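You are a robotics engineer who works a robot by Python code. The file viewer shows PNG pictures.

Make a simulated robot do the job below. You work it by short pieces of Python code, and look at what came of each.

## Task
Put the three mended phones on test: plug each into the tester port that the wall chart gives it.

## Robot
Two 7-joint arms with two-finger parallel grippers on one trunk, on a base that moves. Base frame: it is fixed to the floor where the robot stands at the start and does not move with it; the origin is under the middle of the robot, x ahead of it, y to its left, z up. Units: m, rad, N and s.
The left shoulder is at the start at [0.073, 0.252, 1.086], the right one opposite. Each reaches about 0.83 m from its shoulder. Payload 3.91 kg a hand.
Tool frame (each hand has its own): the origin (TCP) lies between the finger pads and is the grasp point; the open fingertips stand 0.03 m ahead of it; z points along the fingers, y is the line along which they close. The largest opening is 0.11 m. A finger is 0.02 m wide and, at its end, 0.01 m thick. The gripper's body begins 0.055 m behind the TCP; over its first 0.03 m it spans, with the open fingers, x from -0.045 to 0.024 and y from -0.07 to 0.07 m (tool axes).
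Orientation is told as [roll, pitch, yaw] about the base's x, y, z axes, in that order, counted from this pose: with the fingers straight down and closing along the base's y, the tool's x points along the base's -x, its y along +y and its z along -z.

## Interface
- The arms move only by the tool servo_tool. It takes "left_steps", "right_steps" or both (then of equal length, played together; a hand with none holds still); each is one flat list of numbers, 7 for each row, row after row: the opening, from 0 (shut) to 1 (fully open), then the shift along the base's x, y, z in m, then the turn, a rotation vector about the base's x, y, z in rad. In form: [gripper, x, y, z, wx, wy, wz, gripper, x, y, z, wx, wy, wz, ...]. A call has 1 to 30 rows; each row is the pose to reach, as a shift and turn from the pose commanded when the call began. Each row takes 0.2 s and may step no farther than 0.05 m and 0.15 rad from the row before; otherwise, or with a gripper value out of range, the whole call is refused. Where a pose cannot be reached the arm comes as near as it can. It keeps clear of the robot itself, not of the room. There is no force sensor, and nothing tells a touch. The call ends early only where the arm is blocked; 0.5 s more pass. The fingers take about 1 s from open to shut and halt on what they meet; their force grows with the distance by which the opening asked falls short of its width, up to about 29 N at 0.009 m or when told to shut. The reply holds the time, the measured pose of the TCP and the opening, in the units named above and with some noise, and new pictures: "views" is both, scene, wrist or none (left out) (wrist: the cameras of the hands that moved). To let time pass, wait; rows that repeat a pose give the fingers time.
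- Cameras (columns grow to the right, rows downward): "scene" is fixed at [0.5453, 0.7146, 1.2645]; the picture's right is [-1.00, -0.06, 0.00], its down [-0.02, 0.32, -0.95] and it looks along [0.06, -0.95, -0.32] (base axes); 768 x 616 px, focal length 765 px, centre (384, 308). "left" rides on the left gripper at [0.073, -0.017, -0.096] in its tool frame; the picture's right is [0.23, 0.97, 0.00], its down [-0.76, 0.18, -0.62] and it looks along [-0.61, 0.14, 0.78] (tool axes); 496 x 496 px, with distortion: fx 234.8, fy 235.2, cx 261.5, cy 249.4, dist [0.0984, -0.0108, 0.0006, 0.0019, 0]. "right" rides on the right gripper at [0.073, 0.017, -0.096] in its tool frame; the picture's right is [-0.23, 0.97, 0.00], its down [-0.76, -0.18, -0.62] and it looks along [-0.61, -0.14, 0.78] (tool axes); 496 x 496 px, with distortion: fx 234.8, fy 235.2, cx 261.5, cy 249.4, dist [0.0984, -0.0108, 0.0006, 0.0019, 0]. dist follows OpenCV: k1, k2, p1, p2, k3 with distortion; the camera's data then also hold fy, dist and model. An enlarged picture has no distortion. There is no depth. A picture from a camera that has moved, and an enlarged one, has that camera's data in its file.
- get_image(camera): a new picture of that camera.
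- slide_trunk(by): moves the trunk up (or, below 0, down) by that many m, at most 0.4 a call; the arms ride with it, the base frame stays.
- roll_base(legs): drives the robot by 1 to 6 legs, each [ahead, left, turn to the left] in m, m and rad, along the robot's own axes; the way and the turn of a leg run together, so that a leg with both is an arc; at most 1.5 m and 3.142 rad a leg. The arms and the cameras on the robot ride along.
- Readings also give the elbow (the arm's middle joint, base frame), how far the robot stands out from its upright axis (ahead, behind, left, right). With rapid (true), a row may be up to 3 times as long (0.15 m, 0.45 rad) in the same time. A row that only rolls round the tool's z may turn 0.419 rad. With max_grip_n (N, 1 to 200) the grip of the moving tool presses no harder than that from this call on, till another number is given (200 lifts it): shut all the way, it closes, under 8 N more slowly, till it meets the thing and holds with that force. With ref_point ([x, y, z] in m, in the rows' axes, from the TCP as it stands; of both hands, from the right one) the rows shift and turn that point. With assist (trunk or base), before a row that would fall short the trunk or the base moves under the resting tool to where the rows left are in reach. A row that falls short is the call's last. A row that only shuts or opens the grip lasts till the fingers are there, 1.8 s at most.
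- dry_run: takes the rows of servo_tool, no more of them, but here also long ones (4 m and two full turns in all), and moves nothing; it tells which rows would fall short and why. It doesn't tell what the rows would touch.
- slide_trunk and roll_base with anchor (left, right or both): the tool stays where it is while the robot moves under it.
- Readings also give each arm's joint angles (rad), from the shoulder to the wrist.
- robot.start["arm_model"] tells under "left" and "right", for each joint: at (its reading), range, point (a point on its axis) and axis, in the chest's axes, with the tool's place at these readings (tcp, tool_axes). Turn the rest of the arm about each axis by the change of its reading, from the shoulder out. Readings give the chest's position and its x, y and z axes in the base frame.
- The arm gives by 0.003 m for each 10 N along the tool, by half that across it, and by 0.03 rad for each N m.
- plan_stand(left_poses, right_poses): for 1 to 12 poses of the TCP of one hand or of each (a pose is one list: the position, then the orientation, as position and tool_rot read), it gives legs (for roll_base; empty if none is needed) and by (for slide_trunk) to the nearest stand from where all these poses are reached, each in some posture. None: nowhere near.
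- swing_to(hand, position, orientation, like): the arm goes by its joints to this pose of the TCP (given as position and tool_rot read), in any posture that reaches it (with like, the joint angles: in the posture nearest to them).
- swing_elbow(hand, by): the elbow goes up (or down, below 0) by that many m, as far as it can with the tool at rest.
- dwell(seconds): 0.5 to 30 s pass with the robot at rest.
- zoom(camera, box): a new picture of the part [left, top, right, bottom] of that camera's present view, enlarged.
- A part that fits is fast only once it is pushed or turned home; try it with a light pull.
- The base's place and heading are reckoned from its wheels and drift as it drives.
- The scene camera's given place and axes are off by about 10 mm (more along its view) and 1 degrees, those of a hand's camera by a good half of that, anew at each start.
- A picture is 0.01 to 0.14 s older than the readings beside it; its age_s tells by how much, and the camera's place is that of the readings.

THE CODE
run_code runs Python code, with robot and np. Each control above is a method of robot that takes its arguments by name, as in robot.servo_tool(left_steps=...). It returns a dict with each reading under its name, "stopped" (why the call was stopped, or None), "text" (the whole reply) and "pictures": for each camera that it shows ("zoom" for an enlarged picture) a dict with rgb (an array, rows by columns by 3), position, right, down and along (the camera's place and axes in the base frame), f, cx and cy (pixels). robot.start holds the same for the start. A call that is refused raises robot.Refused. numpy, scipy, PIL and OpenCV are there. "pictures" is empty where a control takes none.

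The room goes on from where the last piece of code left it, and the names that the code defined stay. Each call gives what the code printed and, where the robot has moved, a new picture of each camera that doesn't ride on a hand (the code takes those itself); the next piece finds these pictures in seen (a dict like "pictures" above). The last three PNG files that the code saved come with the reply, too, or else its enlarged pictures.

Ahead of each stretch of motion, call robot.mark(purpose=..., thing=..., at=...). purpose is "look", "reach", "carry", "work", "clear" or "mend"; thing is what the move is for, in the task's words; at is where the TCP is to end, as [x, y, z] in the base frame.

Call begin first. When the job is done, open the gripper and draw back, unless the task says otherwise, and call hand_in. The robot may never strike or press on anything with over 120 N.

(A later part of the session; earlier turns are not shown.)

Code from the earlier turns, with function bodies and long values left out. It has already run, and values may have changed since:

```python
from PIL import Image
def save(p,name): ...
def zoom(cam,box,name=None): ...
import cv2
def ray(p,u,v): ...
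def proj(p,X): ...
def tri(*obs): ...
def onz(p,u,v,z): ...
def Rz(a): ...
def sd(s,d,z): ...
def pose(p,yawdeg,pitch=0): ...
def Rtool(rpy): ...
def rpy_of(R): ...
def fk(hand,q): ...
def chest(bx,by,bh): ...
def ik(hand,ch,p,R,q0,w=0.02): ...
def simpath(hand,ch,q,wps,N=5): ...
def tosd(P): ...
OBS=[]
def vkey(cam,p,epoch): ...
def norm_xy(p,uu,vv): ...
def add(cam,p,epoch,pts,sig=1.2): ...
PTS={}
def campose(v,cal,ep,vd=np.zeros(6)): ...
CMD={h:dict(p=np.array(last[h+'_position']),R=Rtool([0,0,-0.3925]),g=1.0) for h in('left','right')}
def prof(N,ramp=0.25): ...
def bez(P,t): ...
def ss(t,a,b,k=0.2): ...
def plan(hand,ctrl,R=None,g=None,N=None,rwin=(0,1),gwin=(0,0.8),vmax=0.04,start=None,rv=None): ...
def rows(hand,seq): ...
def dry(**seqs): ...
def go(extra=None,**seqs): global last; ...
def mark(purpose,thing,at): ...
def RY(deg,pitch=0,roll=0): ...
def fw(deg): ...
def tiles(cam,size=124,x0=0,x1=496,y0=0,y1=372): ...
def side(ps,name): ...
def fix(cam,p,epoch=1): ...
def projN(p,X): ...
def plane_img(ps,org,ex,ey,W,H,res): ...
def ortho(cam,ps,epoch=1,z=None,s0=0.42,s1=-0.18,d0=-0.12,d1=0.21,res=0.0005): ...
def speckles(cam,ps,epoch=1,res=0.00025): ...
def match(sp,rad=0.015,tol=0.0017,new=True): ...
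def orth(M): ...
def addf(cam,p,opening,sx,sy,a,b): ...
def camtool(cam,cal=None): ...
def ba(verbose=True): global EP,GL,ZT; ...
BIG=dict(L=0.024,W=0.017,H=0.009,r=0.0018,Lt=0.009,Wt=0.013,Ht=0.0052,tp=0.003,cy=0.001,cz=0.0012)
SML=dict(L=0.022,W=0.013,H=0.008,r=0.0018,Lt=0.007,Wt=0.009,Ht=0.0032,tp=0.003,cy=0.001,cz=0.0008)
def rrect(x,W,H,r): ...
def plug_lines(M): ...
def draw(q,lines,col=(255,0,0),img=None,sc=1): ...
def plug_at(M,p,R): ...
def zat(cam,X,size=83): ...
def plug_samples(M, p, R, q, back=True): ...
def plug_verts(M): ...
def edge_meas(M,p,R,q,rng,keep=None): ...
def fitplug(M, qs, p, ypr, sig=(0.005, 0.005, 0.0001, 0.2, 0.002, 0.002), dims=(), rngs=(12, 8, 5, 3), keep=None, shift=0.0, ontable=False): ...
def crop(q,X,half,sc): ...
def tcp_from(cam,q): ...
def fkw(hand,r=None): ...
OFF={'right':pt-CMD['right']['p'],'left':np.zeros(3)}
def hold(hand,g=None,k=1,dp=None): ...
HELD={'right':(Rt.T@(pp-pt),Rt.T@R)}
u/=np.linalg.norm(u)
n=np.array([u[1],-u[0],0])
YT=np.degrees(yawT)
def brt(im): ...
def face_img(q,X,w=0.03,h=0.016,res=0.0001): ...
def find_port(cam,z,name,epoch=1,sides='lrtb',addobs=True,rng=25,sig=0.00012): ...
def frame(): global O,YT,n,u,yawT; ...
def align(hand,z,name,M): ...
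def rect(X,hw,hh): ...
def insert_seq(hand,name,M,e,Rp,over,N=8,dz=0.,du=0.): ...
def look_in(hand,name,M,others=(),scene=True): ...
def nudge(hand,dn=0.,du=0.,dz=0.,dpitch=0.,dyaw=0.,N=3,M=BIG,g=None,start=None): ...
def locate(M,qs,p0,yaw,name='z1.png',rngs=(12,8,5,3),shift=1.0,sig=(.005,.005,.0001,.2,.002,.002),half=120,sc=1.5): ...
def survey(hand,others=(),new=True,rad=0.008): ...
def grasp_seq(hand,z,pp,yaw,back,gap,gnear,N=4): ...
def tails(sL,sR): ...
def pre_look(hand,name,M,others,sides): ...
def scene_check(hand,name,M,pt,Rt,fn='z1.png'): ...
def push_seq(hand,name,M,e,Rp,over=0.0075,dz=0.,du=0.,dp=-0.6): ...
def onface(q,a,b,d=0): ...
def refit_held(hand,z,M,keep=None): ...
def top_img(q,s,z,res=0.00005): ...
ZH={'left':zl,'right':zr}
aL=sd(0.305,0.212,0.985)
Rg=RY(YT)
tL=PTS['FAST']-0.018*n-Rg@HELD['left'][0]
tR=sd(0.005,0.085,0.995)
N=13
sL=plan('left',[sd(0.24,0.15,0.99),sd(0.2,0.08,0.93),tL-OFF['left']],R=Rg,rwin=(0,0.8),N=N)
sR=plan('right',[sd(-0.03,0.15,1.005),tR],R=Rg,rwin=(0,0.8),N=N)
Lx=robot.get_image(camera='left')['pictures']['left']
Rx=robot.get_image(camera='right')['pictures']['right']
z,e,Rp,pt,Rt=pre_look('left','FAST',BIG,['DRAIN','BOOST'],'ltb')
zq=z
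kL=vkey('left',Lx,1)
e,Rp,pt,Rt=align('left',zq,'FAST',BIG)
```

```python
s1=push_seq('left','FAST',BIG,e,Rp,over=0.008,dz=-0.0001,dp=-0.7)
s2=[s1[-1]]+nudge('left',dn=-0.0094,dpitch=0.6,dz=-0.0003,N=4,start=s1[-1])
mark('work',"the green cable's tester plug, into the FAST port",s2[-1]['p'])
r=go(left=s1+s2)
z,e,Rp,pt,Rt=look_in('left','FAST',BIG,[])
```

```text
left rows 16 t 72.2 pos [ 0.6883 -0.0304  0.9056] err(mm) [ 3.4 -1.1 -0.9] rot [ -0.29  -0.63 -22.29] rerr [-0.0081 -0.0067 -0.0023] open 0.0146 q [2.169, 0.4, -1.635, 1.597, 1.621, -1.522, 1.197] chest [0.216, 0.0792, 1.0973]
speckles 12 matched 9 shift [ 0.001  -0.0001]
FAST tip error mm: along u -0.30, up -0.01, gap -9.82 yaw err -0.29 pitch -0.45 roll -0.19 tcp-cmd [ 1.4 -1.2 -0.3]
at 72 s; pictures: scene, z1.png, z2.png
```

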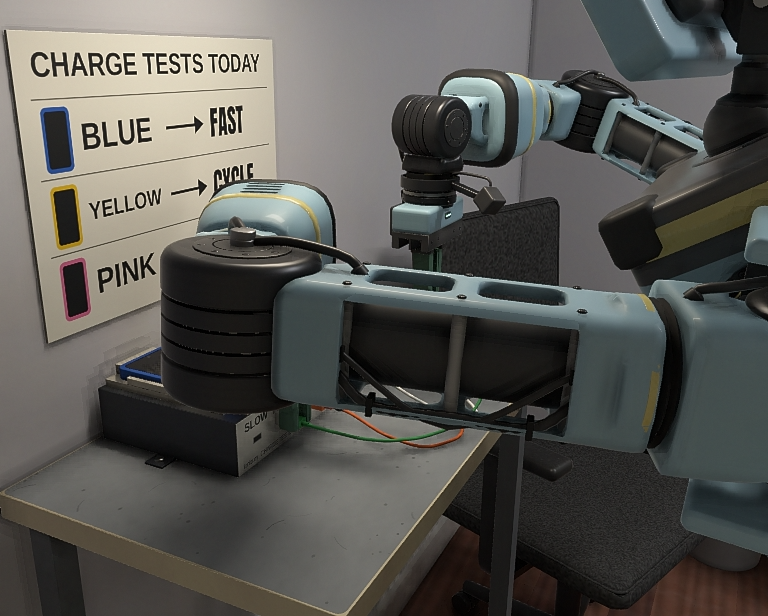

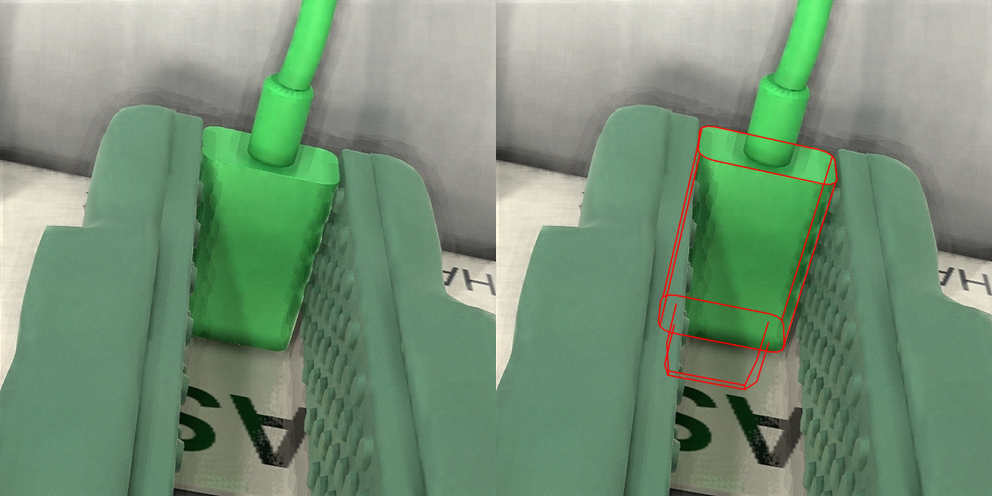

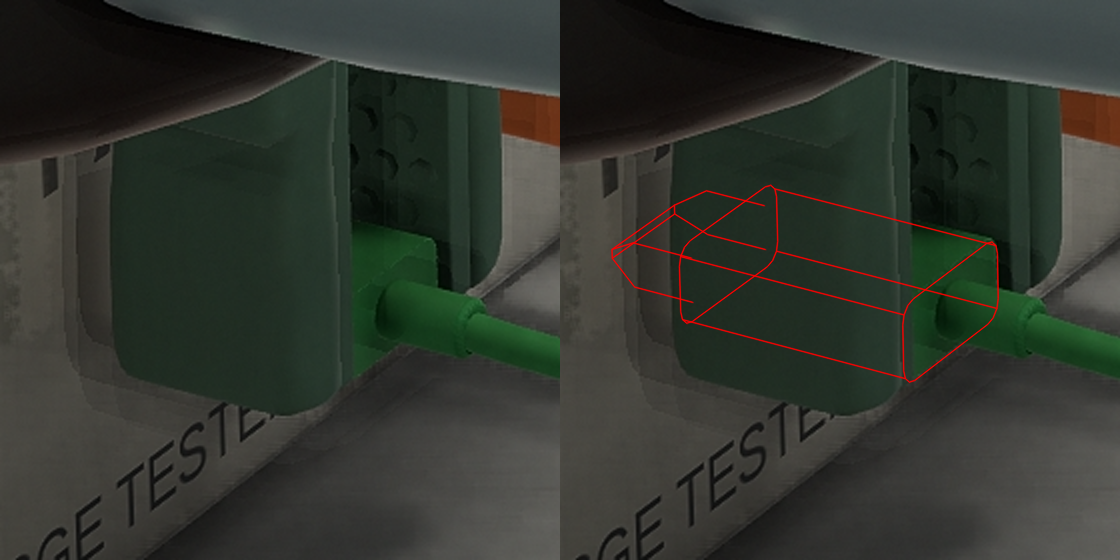

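```python
s1=nudge('left',dn=0.0018,N=1,g=0.16)+hold('left',0.26,2,0.0018*n)
c=s1[-1];endL=sd(0.40,0.20,1.13)
s2=plan('left',[c['p']+[0,0,0.09]-0.004*n,c['p']+[0,0,0.13]-0.08*n+0.06*u,endL],R=RY(YT+10),g=1.0,gwin=(0.45,0.95),N=13,start=c)
for a in s2: print(tosd(a['p']),a['g'])
dry(left=s1+s2)
mark('clear',"the green cable's tester plug",endL)
r=go(left=s1+s2)
refit_held('right',ZH['right'],SML);OFF['right']=np.array([-0.0008,-0.0005,0.0003])
Rg=RY(YT);tR=PTS['blue']-0.0145*n-Rg@HELD['right'][0]
sR=plan('right',[sd(0.14,0.10,1.0),sd(0.23,0.09,0.965),tR-OFF['right']],R=Rg,N=12)
for a in sR: print(tosd(a['p']))
dry(right=sR)
```

```text
[0.2006 0.0157 0.9149] 0.26
[0.2024 0.0186 0.9332] 0.26
[0.2093 0.0277 0.9596] 0.26
[0.2241 0.0448 0.9882] 0.26
[0.2431 0.0649 1.012 ] 0.26
[0.2646 0.0861 1.0326] 0.2770769230769231
[0.2874 0.1074 1.0514] 0.39092307692307693
[0.3113 0.1286 1.0693] 0.5047692307692309
[0.3359 0.1494 1.0866] 0.6186153846153846
[0.3609 0.1698 1.1037] 0.7324615384615386
[0.381  0.1855 1.1173] 0.8463076923076923
[0.3941 0.1955 1.126 ] 0.9601538461538462
[0.4  0.2  1.13] 1.0
every row is in reach
left rows 16 t 75.9 pos [0.5895 0.2254 1.1301] err(mm) [-0.7  0.9  0.1] rot [  0.    -0.34 -12.09] rerr [-0.0013 -0.0059 -0.0004] open 0.1096 q [2.616, 1.065, -1.339, 2.14, 2.182, -1.976, 1.414] chest [0.2153, 0.0794, 1.0982]
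held [-0.0148 -0.0001  0.0271] [0.0331 0.216  0.1531]
[0.0119 0.0857 0.9952]
[0.0274 0.0873 0.9955]
[0.0515 0.0892 0.9952]
[0.08   0.0907 0.9937]
[0.1085 0.091  0.991 ]
[0.1367 0.0895 0.9869]
[0.1644 0.0855 0.9813]
[0.1909 0.0776 0.9741]
[0.2138 0.0632 0.9655]
[0.2267 0.0442 0.9582]
[0.2302 0.0296 0.9545]
[0.2306 0.0228 0.9532]
every row is in reach
at 76 s; pictures: scene
```

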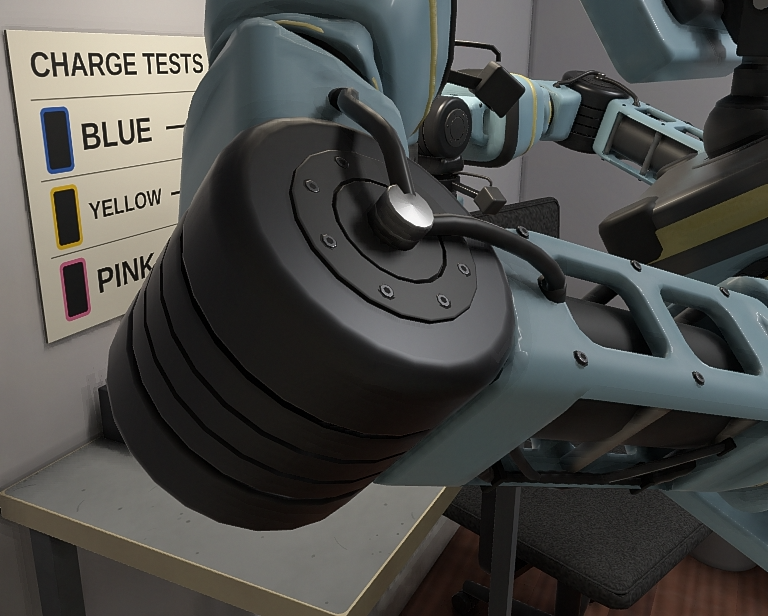

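```python
mark('carry',"the green cable's phone plug, to the blue phone",tR)
r=go(right=sR)
Lx=robot.get_image(camera='left')['pictures']['left'];Rx=robot.get_image(camera='right')['pictures']['right'];side([Lx,Rx],'z3.png')
z,e,Rp,pt,Rt=pre_look('right','blue',SML,[],'rtb');zq=z
```

```text
right rows 12 t 78.7 pos [ 0.6892 -0.      0.9554] err(mm) [-1.6 -0.9  2.2] rot [  0.11   0.06 -21.89] rerr [0.0022 0.0002 0.0031] open 0.0117 q [2.34, -0.162, -1.733, 1.073, 1.869, -1.508, 1.196] chest [0.2155, 0.0793, 1.0955]
speckles 22 matched 20 shift [-0.0018  0.001 ]
blue tip error mm: along u -0.63, up 1.83, gap 8.87 yaw err 0.16 pitch 0.44 roll 0.22 tcp-cmd [-1.8 -0.8  2.3]
at 79 s; pictures: scene, z3.png, z1.png, z2.png
```

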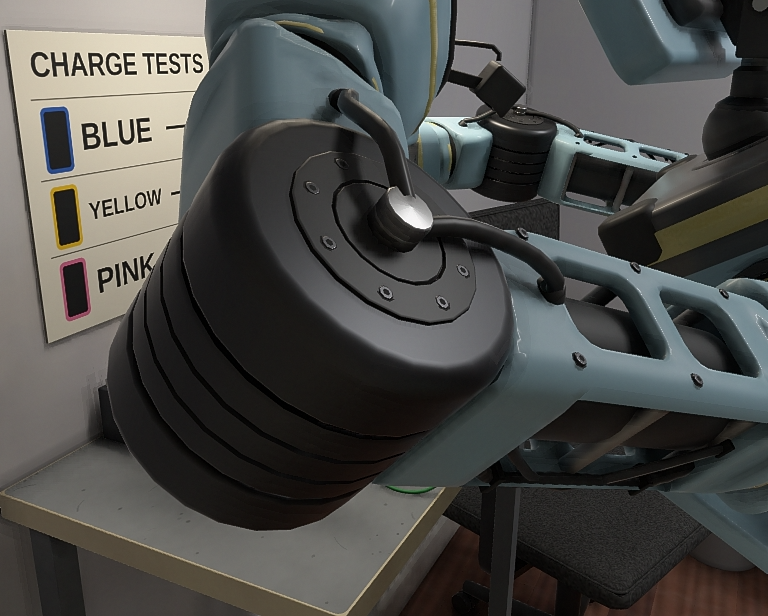

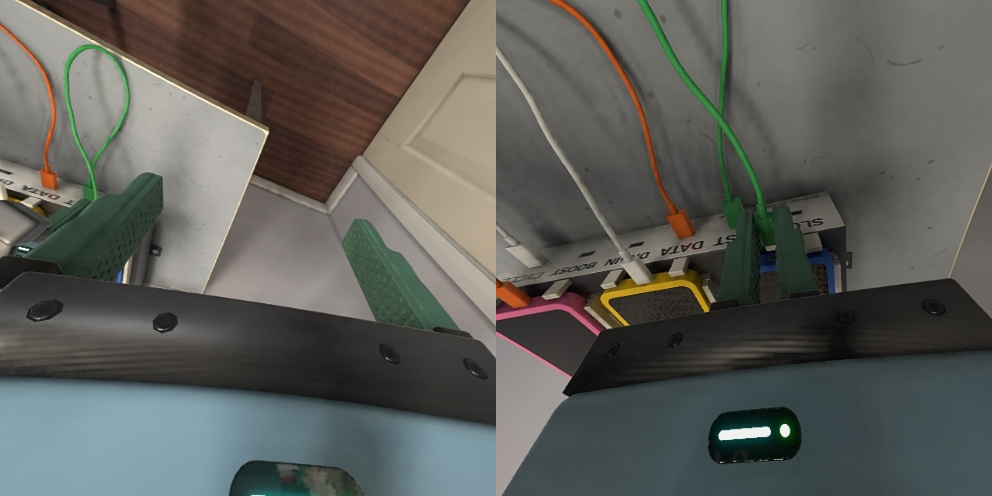

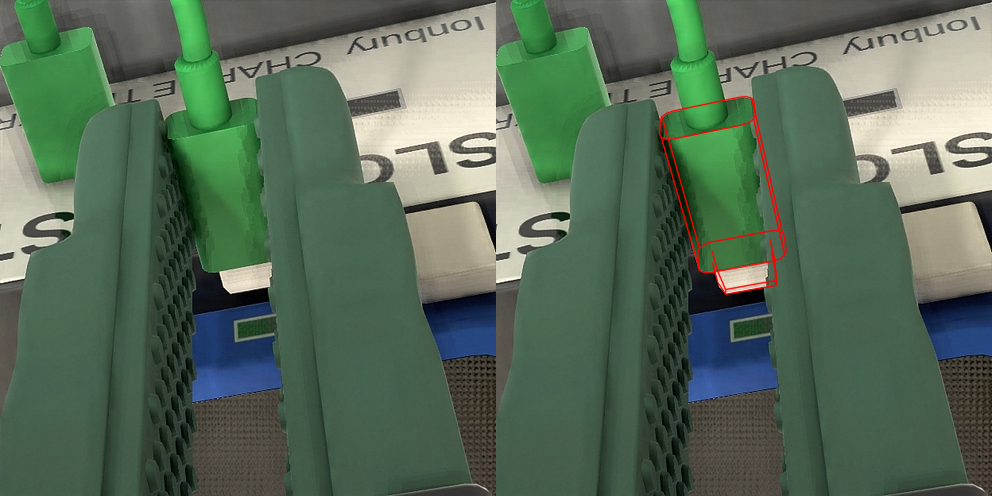

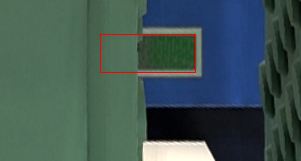

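```python
kR=vkey('right',Rx,1);OBS[:]=[o for o in OBS if not(o[0]==kR and o[1]=='blue')];ba(False);frame()
e,Rp,pt,Rt=align('right',zq,'blue',SML)
zc=zat('right',PTS['blue'],83)
vs=[find_port('right',zc,'blue',sides='rtb',rng=10),find_port('right',zat('right',PTS['DRAIN'],83),'DRAIN',rng=10),find_port('right',zat('right',PTS['BOOST'],83),'BOOST',rng=10),find_port('right',zat('right',PTS['SLOW'],83),'SLOW',sides='ltb',rng=10)]
ba(False);frame();e,Rp,pt,Rt=align('right',zq,'blue',SML)
side([cv2.resize(v,None,fx=1.3,fy=1.3) for v in vs],'z2.png');print(tosd(PTS['blue']))
q=fix('right',zc);side([brt(zc['rgb']),draw(q,plug_at(SML,pt+Rt@HELD['right'][0],Rp)+[rect(PTS['blue'],.00475,.00185)],img=brt(zc['rgb']))],'z1.png')
```

```text
blue tip error mm: along u -0.57, up 1.79, gap 8.86 yaw err 0.16 pitch 0.44 roll 0.20 tcp-cmd [-1.8 -0.8  2.3]
blue tip error mm: along u -0.53, up 1.79, gap 8.90 yaw err 0.15 pitch 0.42 roll 0.20 tcp-cmd [-1.8 -0.8  2.3]
[ 0.2297 -0.006   0.9265]
at 79 s; pictures: z2.png, z1.png
```

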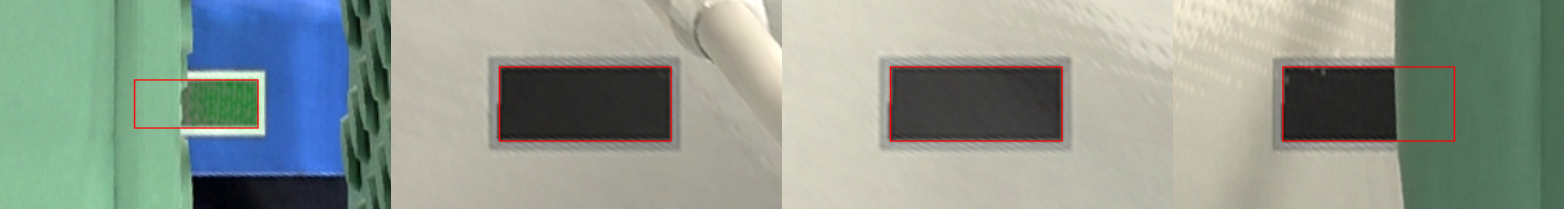

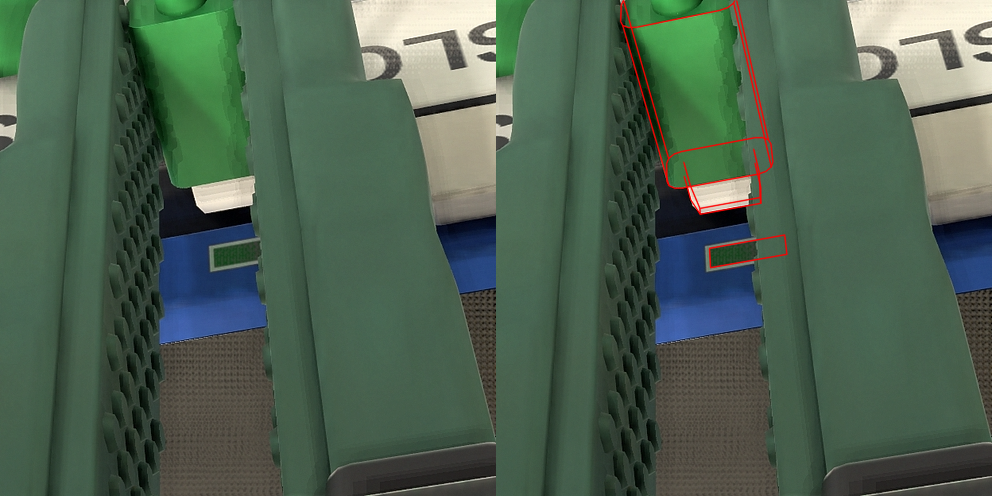

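```python
s1=nudge('right',dn=0.0068,du=0.0005,dz=-0.0019,dpitch=-0.3,dyaw=-0.1,N=3)
mark('work',"the green cable's phone plug, into the blue phone",s1[-1]['p']+0.009*n)
r=go(right=s1)
z,e,Rp,pt,Rt=look_in('right','blue',SML,['DRAIN','BOOST'],scene=False)
```

```text
right rows 3 t 79.8 pos [ 0.6973 -0.0007  0.9527] err(mm) [0.2 0.4 1.5] rot [  0.34  -0.4  -22.35] rerr [ 0.0049 -0.0039 -0.0031] open 0.0117 q [2.33, -0.175, -1.737, 1.037, 1.859, -1.504, 1.182] chest [0.2152, 0.0794, 1.0955]
speckles 21 matched 19 shift [-0.0008 -0.    ]
blue tip error mm: along u 0.93, up -0.96, gap 0.65 yaw err -0.23 pitch -0.09 roll 0.41 tcp-cmd [-0.1 -0.3  1.3]
at 80 s; pictures: scene, z1.png
```

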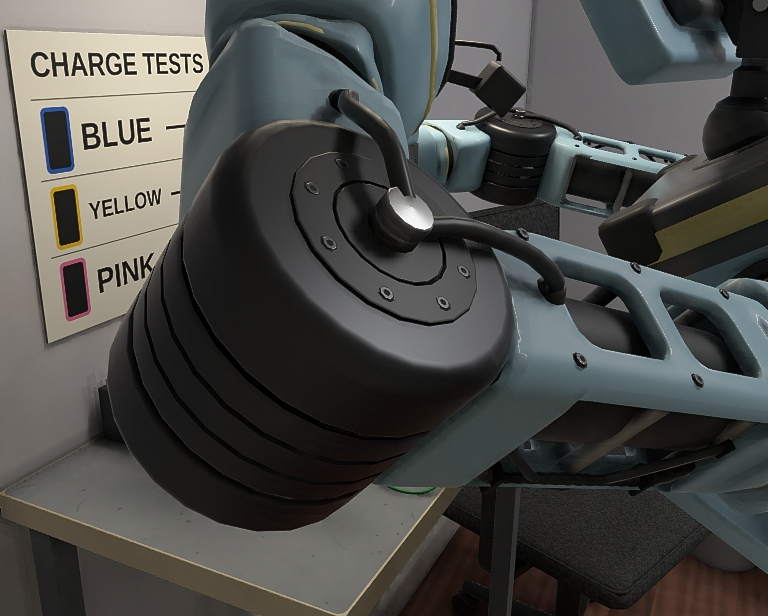

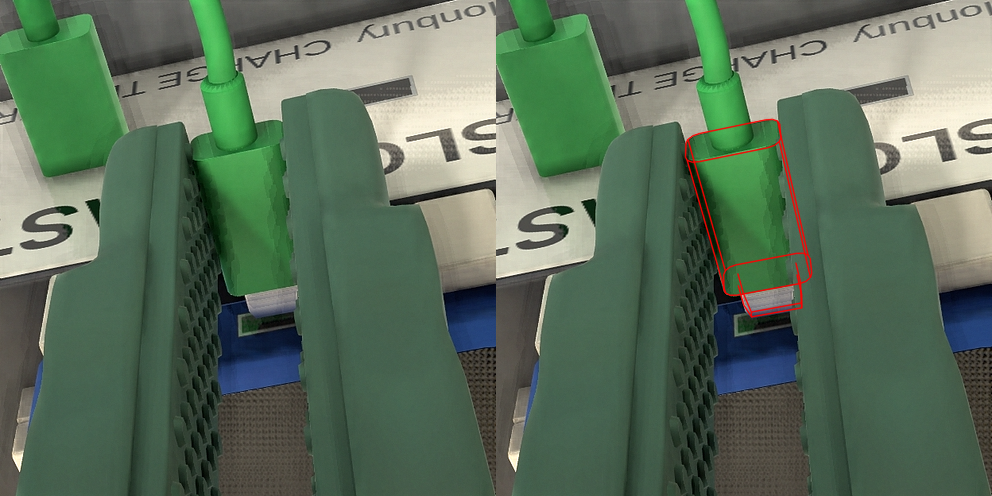

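```python
s0=nudge('right',du=-0.0009,dz=0.0007,dyaw=0.15,N=1)
s1=s0+nudge('right',dn=0.007,N=4,start=s0[-1])
mark('work',"the green cable's phone plug, into the blue phone",s1[-1]['p'])
r=go(right=s1)
z,e,Rp,pt,Rt=look_in('right','blue',SML,['DRAIN','BOOST'],scene=False)
```

```text
right rows 5 t 81.1 pos [ 0.6999 -0.0049  0.9528] err(mm) [-3.4 -0.3  0.9] rot [  0.29   0.17 -22.12] rerr [ 0.0077  0.0058 -0.0018] open 0.0117 q [2.323, -0.18, -1.731, 1.005, 1.862, -1.518, 1.154] chest [0.2125, 0.0807, 1.0965]
speckles 20 matched 18 shift [-0.0013 -0.0002]
blue tip error mm: along u -1.08, up -0.62, gap -2.44 yaw err 0.11 pitch 0.50 roll 0.39 tcp-cmd [-3.9 -0.1  1.2]
at 81 s; pictures: scene, z1.png
```

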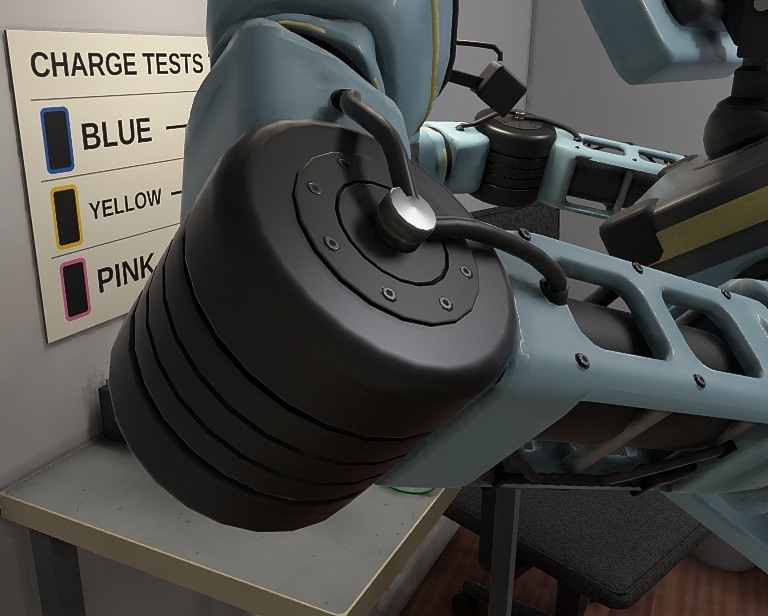

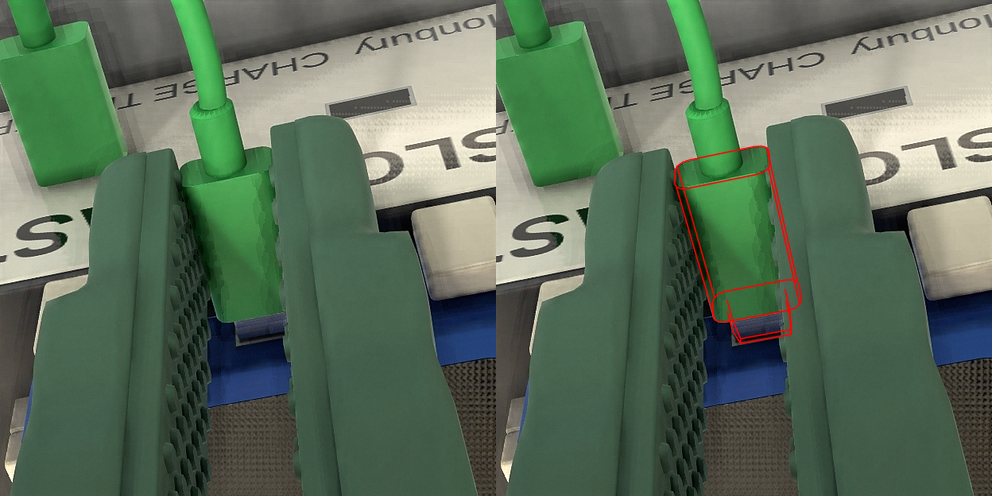

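```python
zz=zat('right',PTS['blue'],83);Image.fromarray(cv2.resize(brt(zz['rgb'][150:330,150:330]),None,fx=4,fy=4,interpolation=cv2.INTER_CUBIC)).save('z2.png')
side([top_img(fix('right',zq),0.23,0.9336),top_img(fix('right',zz),0.23,0.9336)],'z1.png')
```

```text
at 81 s; pictures: z2.png, z1.png
```

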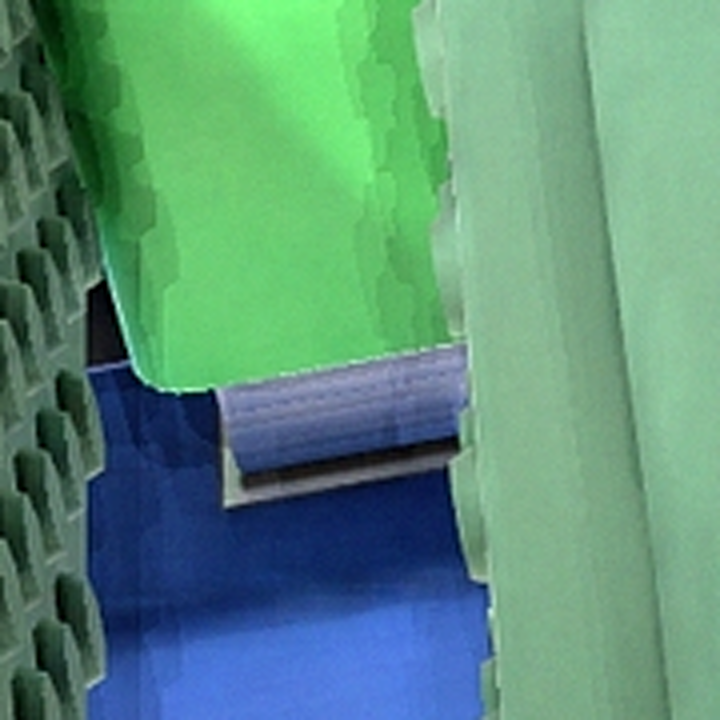

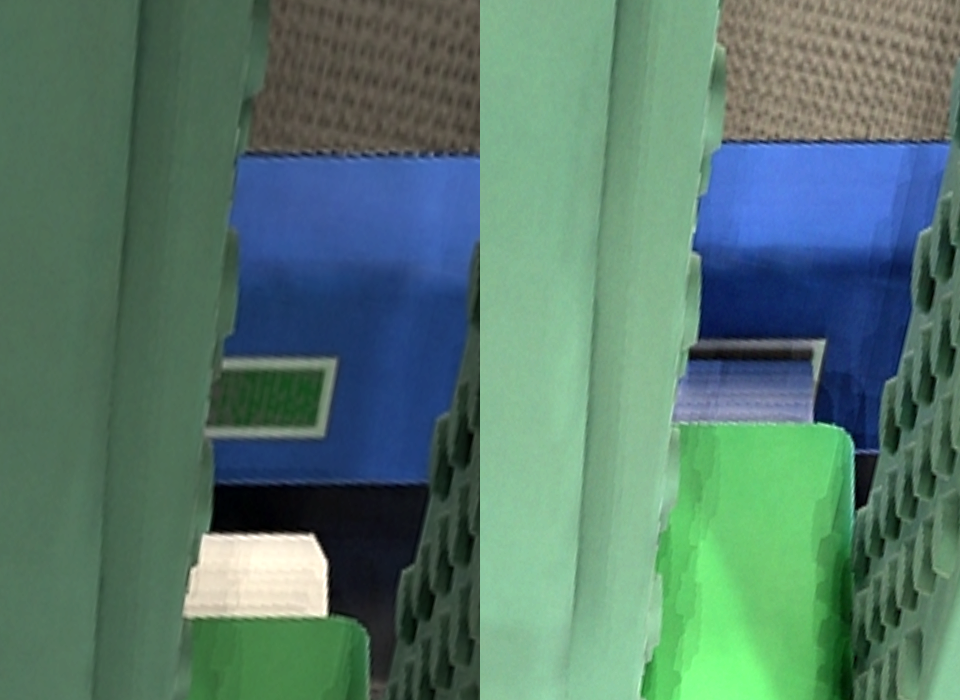

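```python
s0=nudge('right',dn=0.001,du=0.001,dz=0.0003,dpitch=-0.3,N=1)
s1=s0+nudge('right',dn=0.008,du=0.0011,dz=0.0002,dpitch=-0.35,N=5,start=s0[-1])
s2=[s1[-1]]+nudge('right',dn=-0.0092,du=-0.0023,dpitch=0.7,dz=-0.0003,N=4,start=s1[-1])
mark('work',"the green cable's phone plug: press home and try with a light pull",s2[-1]['p'])
r=go(right=s1+s2)
z,e,Rp,pt,Rt=look_in('right','blue',SML,['DRAIN','BOOST'],scene=False)
zz=zat('right',PTS['blue'],83);side([top_img(fix('right',zq),0.23,0.9336),top_img(fix('right',zz),0.23,0.9336)],'z2.png')
```

```text
right rows 11 t 83.7 pos [ 0.7038 -0.0061  0.9532] err(mm) [ 0.8 -1.3  1.1] rot [ -0.06  -0.29 -21.77] rerr [-0.0012 -0.0002  0.0042] open 0.0117 q [2.321, -0.185, -1.728, 0.995, 1.848, -1.52, 1.145] chest [0.2158, 0.0802, 1.0952]
speckles 24 matched 18 shift [-0.0008  0.0011]
blue tip error mm: along u -0.45, up -0.64, gap -6.99 yaw err 0.33 pitch -0.20 roll 0.17 tcp-cmd [ 0.5 -1.   0.7]
at 84 s; pictures: scene, z1.png, z2.png
```

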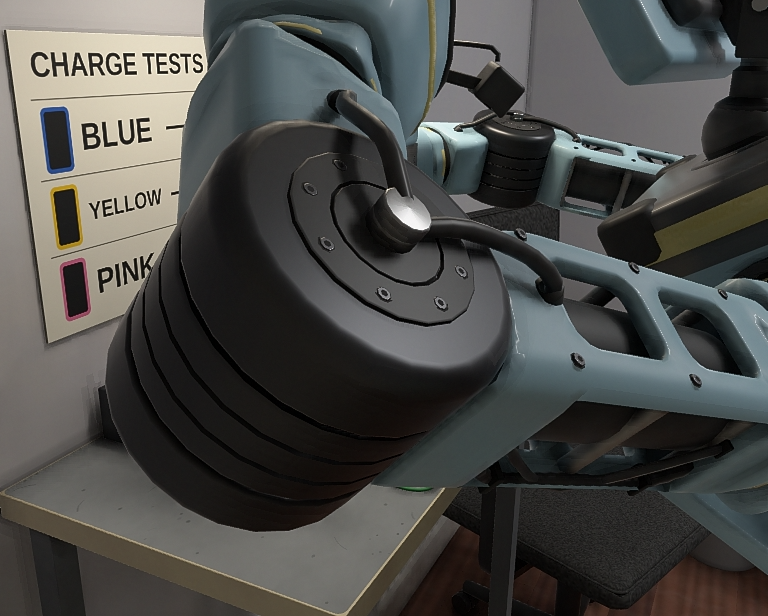

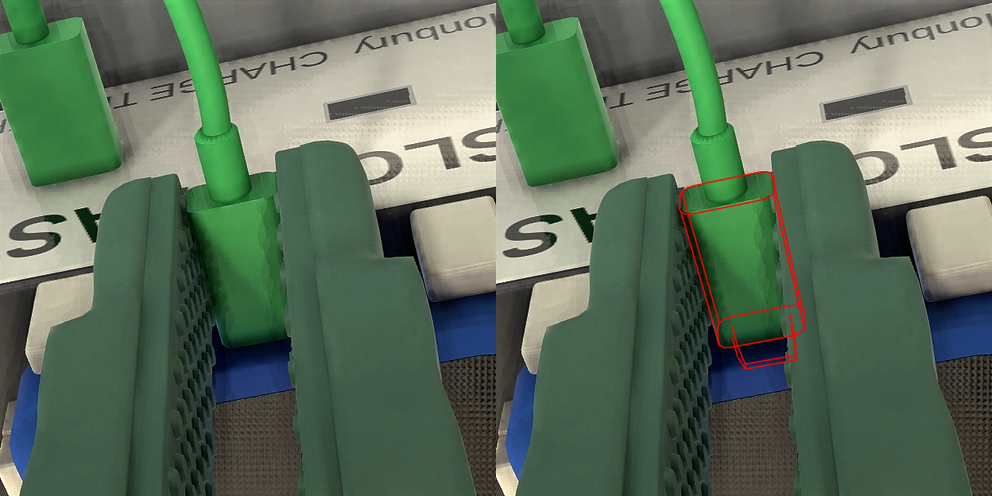

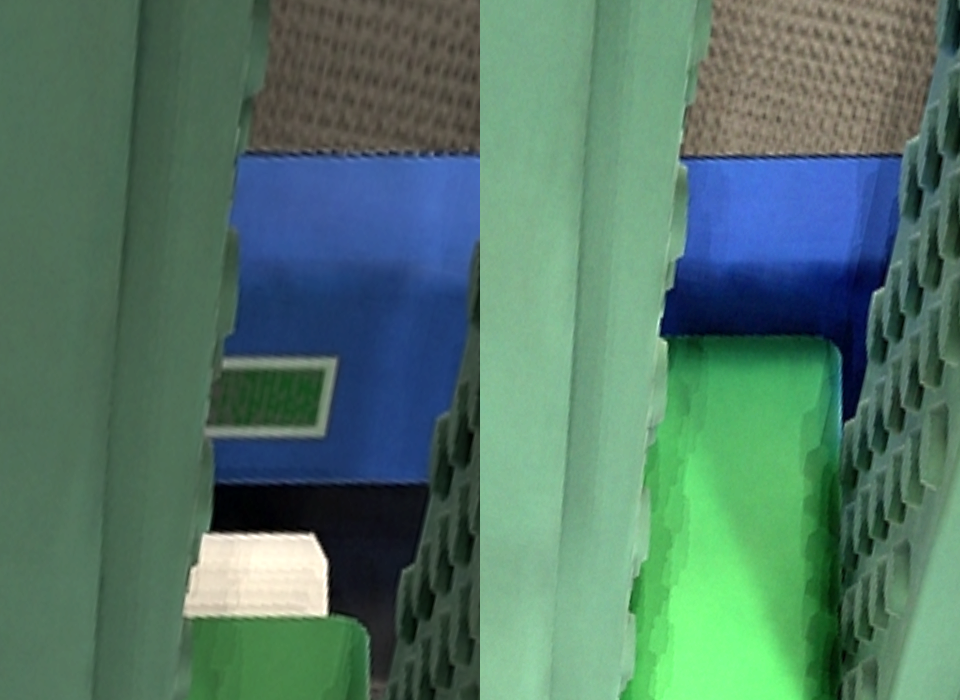

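```python
s1=nudge('right',dn=0.0012,N=1,g=0.12)+hold('right',0.165,2,0.0012*n)
c=s1[-1];endR=sd(0.115,0.13,1.10)
s2=plan('right',[c['p']+[0,0,0.07]-0.012*n,c['p']+[0,0,0.11]-0.06*n-0.03*u,endR],R=RY(YT),g=1.0,gwin=(0.4,0.9),N=11,start=c)
for a in s2: print(tosd(a['p']),a['g'])
mark('clear',"the green cable's phone plug",endR)
r=go(right=s1+s2)
Lx=robot.get_image(camera='left')['pictures']['left'];Rx=robot.get_image(camera='right')['pictures']['right'];side([Lx,Rx],'z3.png')
TF=tiles('right',size=83,x0=83,x1=415,y0=83,y1=332)
match(speckles('right',TF),rad=0.005,new=False);ba(False);frame()
Image.fromarray(plane_img([fix('right',t) for t in TF],sd(0.3,-0.06,0.93),-u,-n,1400,700,0.00025)).save('z1.png')
```

```text
[0.2299 0.0096 0.9591] 0.165
[0.2288 0.0137 0.9749] 0.165
[0.2243 0.0231 0.9982] 0.165
[0.2154 0.0366 1.0208] 0.165
[0.2028 0.0522 1.04  ] 0.25609090909090904
[0.1874 0.0688 1.0562] 0.4079090909090908
[0.17   0.0856 1.07  ] 0.5597272727272726
[0.151  0.1021 1.0819] 0.7115454545454546
[0.1326 0.1168 1.0917] 0.8633636363636364
[0.1204 0.126  1.0976] 1.0
[0.115 0.13  1.1  ] 1.0
right rows 14 t 86.9 pos [ 0.5471 -0.0668  1.1005] err(mm) [-1.  -0.9  0.5] rot [ -0.23   0.06 -22.06] rerr [-0.0033  0.0024  0.0007] open 0.1098 q [2.615, 0.258, -1.541, 1.693, 2.079, -1.665, 1.461] chest [0.2146, 0.0808, 1.0969]
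speckles 27 matched 24 shift [ 0.0005 -0.0016]
at 87 s; pictures: scene, z3.png, z1.png
```

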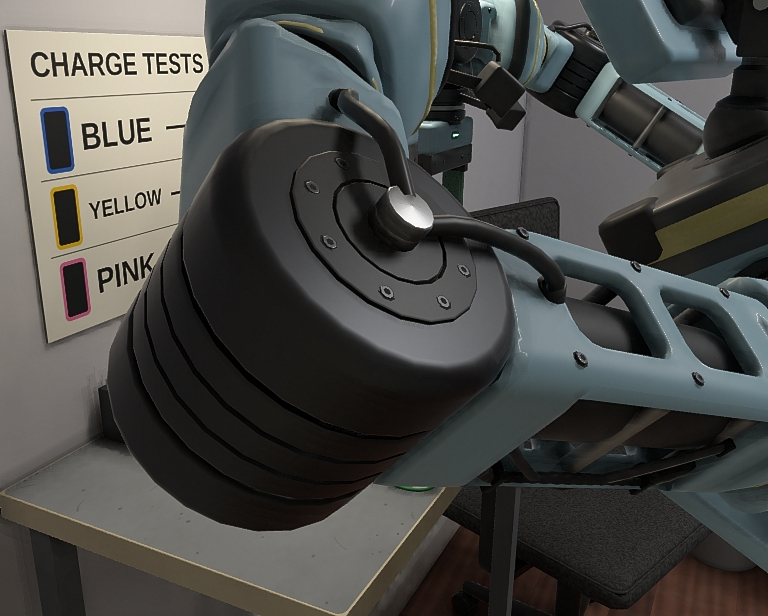

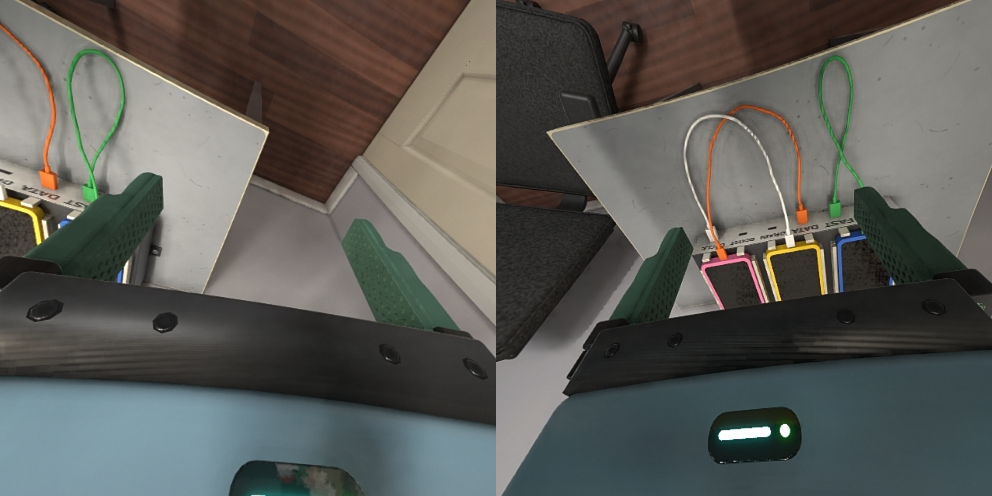

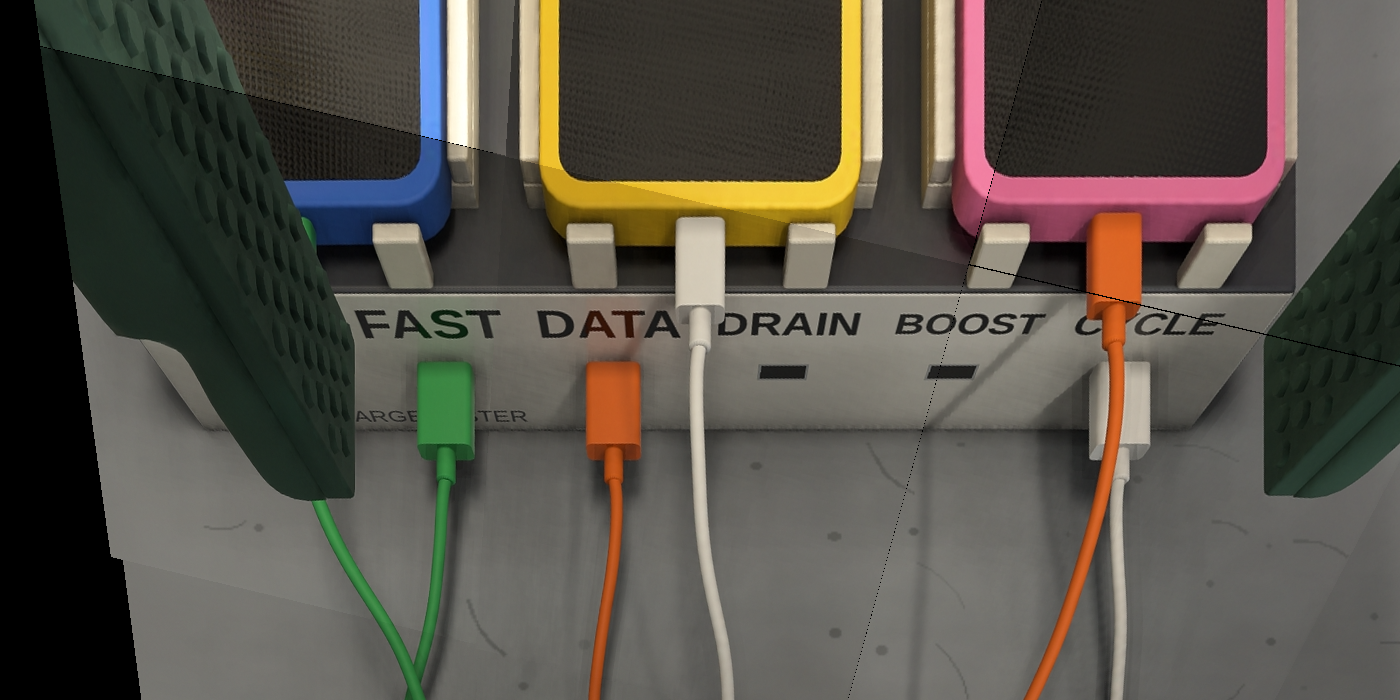

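```python
zb_=zat('right',PTS['blue'],83);zy_=zat('right',PTS['yellow'],83);zp_=zat('right',PTS['pink'],83)
def timg(z,s): return brt(plane_img([fix('right',z)],sd(s+0.018,-0.022,0.93),-u,-n,360,500,0.0001))
side([timg(zb_,0.23),timg(zy_,0.125),timg(zp_,0.02)],'z1.png')
```

```text
at 87 s; pictures: z1.png
```

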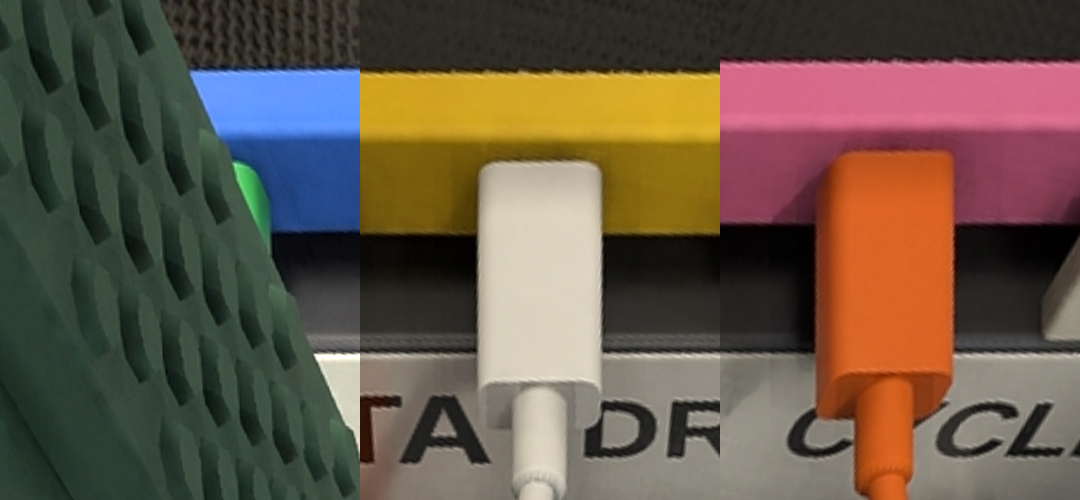

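Request:
hand_in()

```text
Handed in.
```

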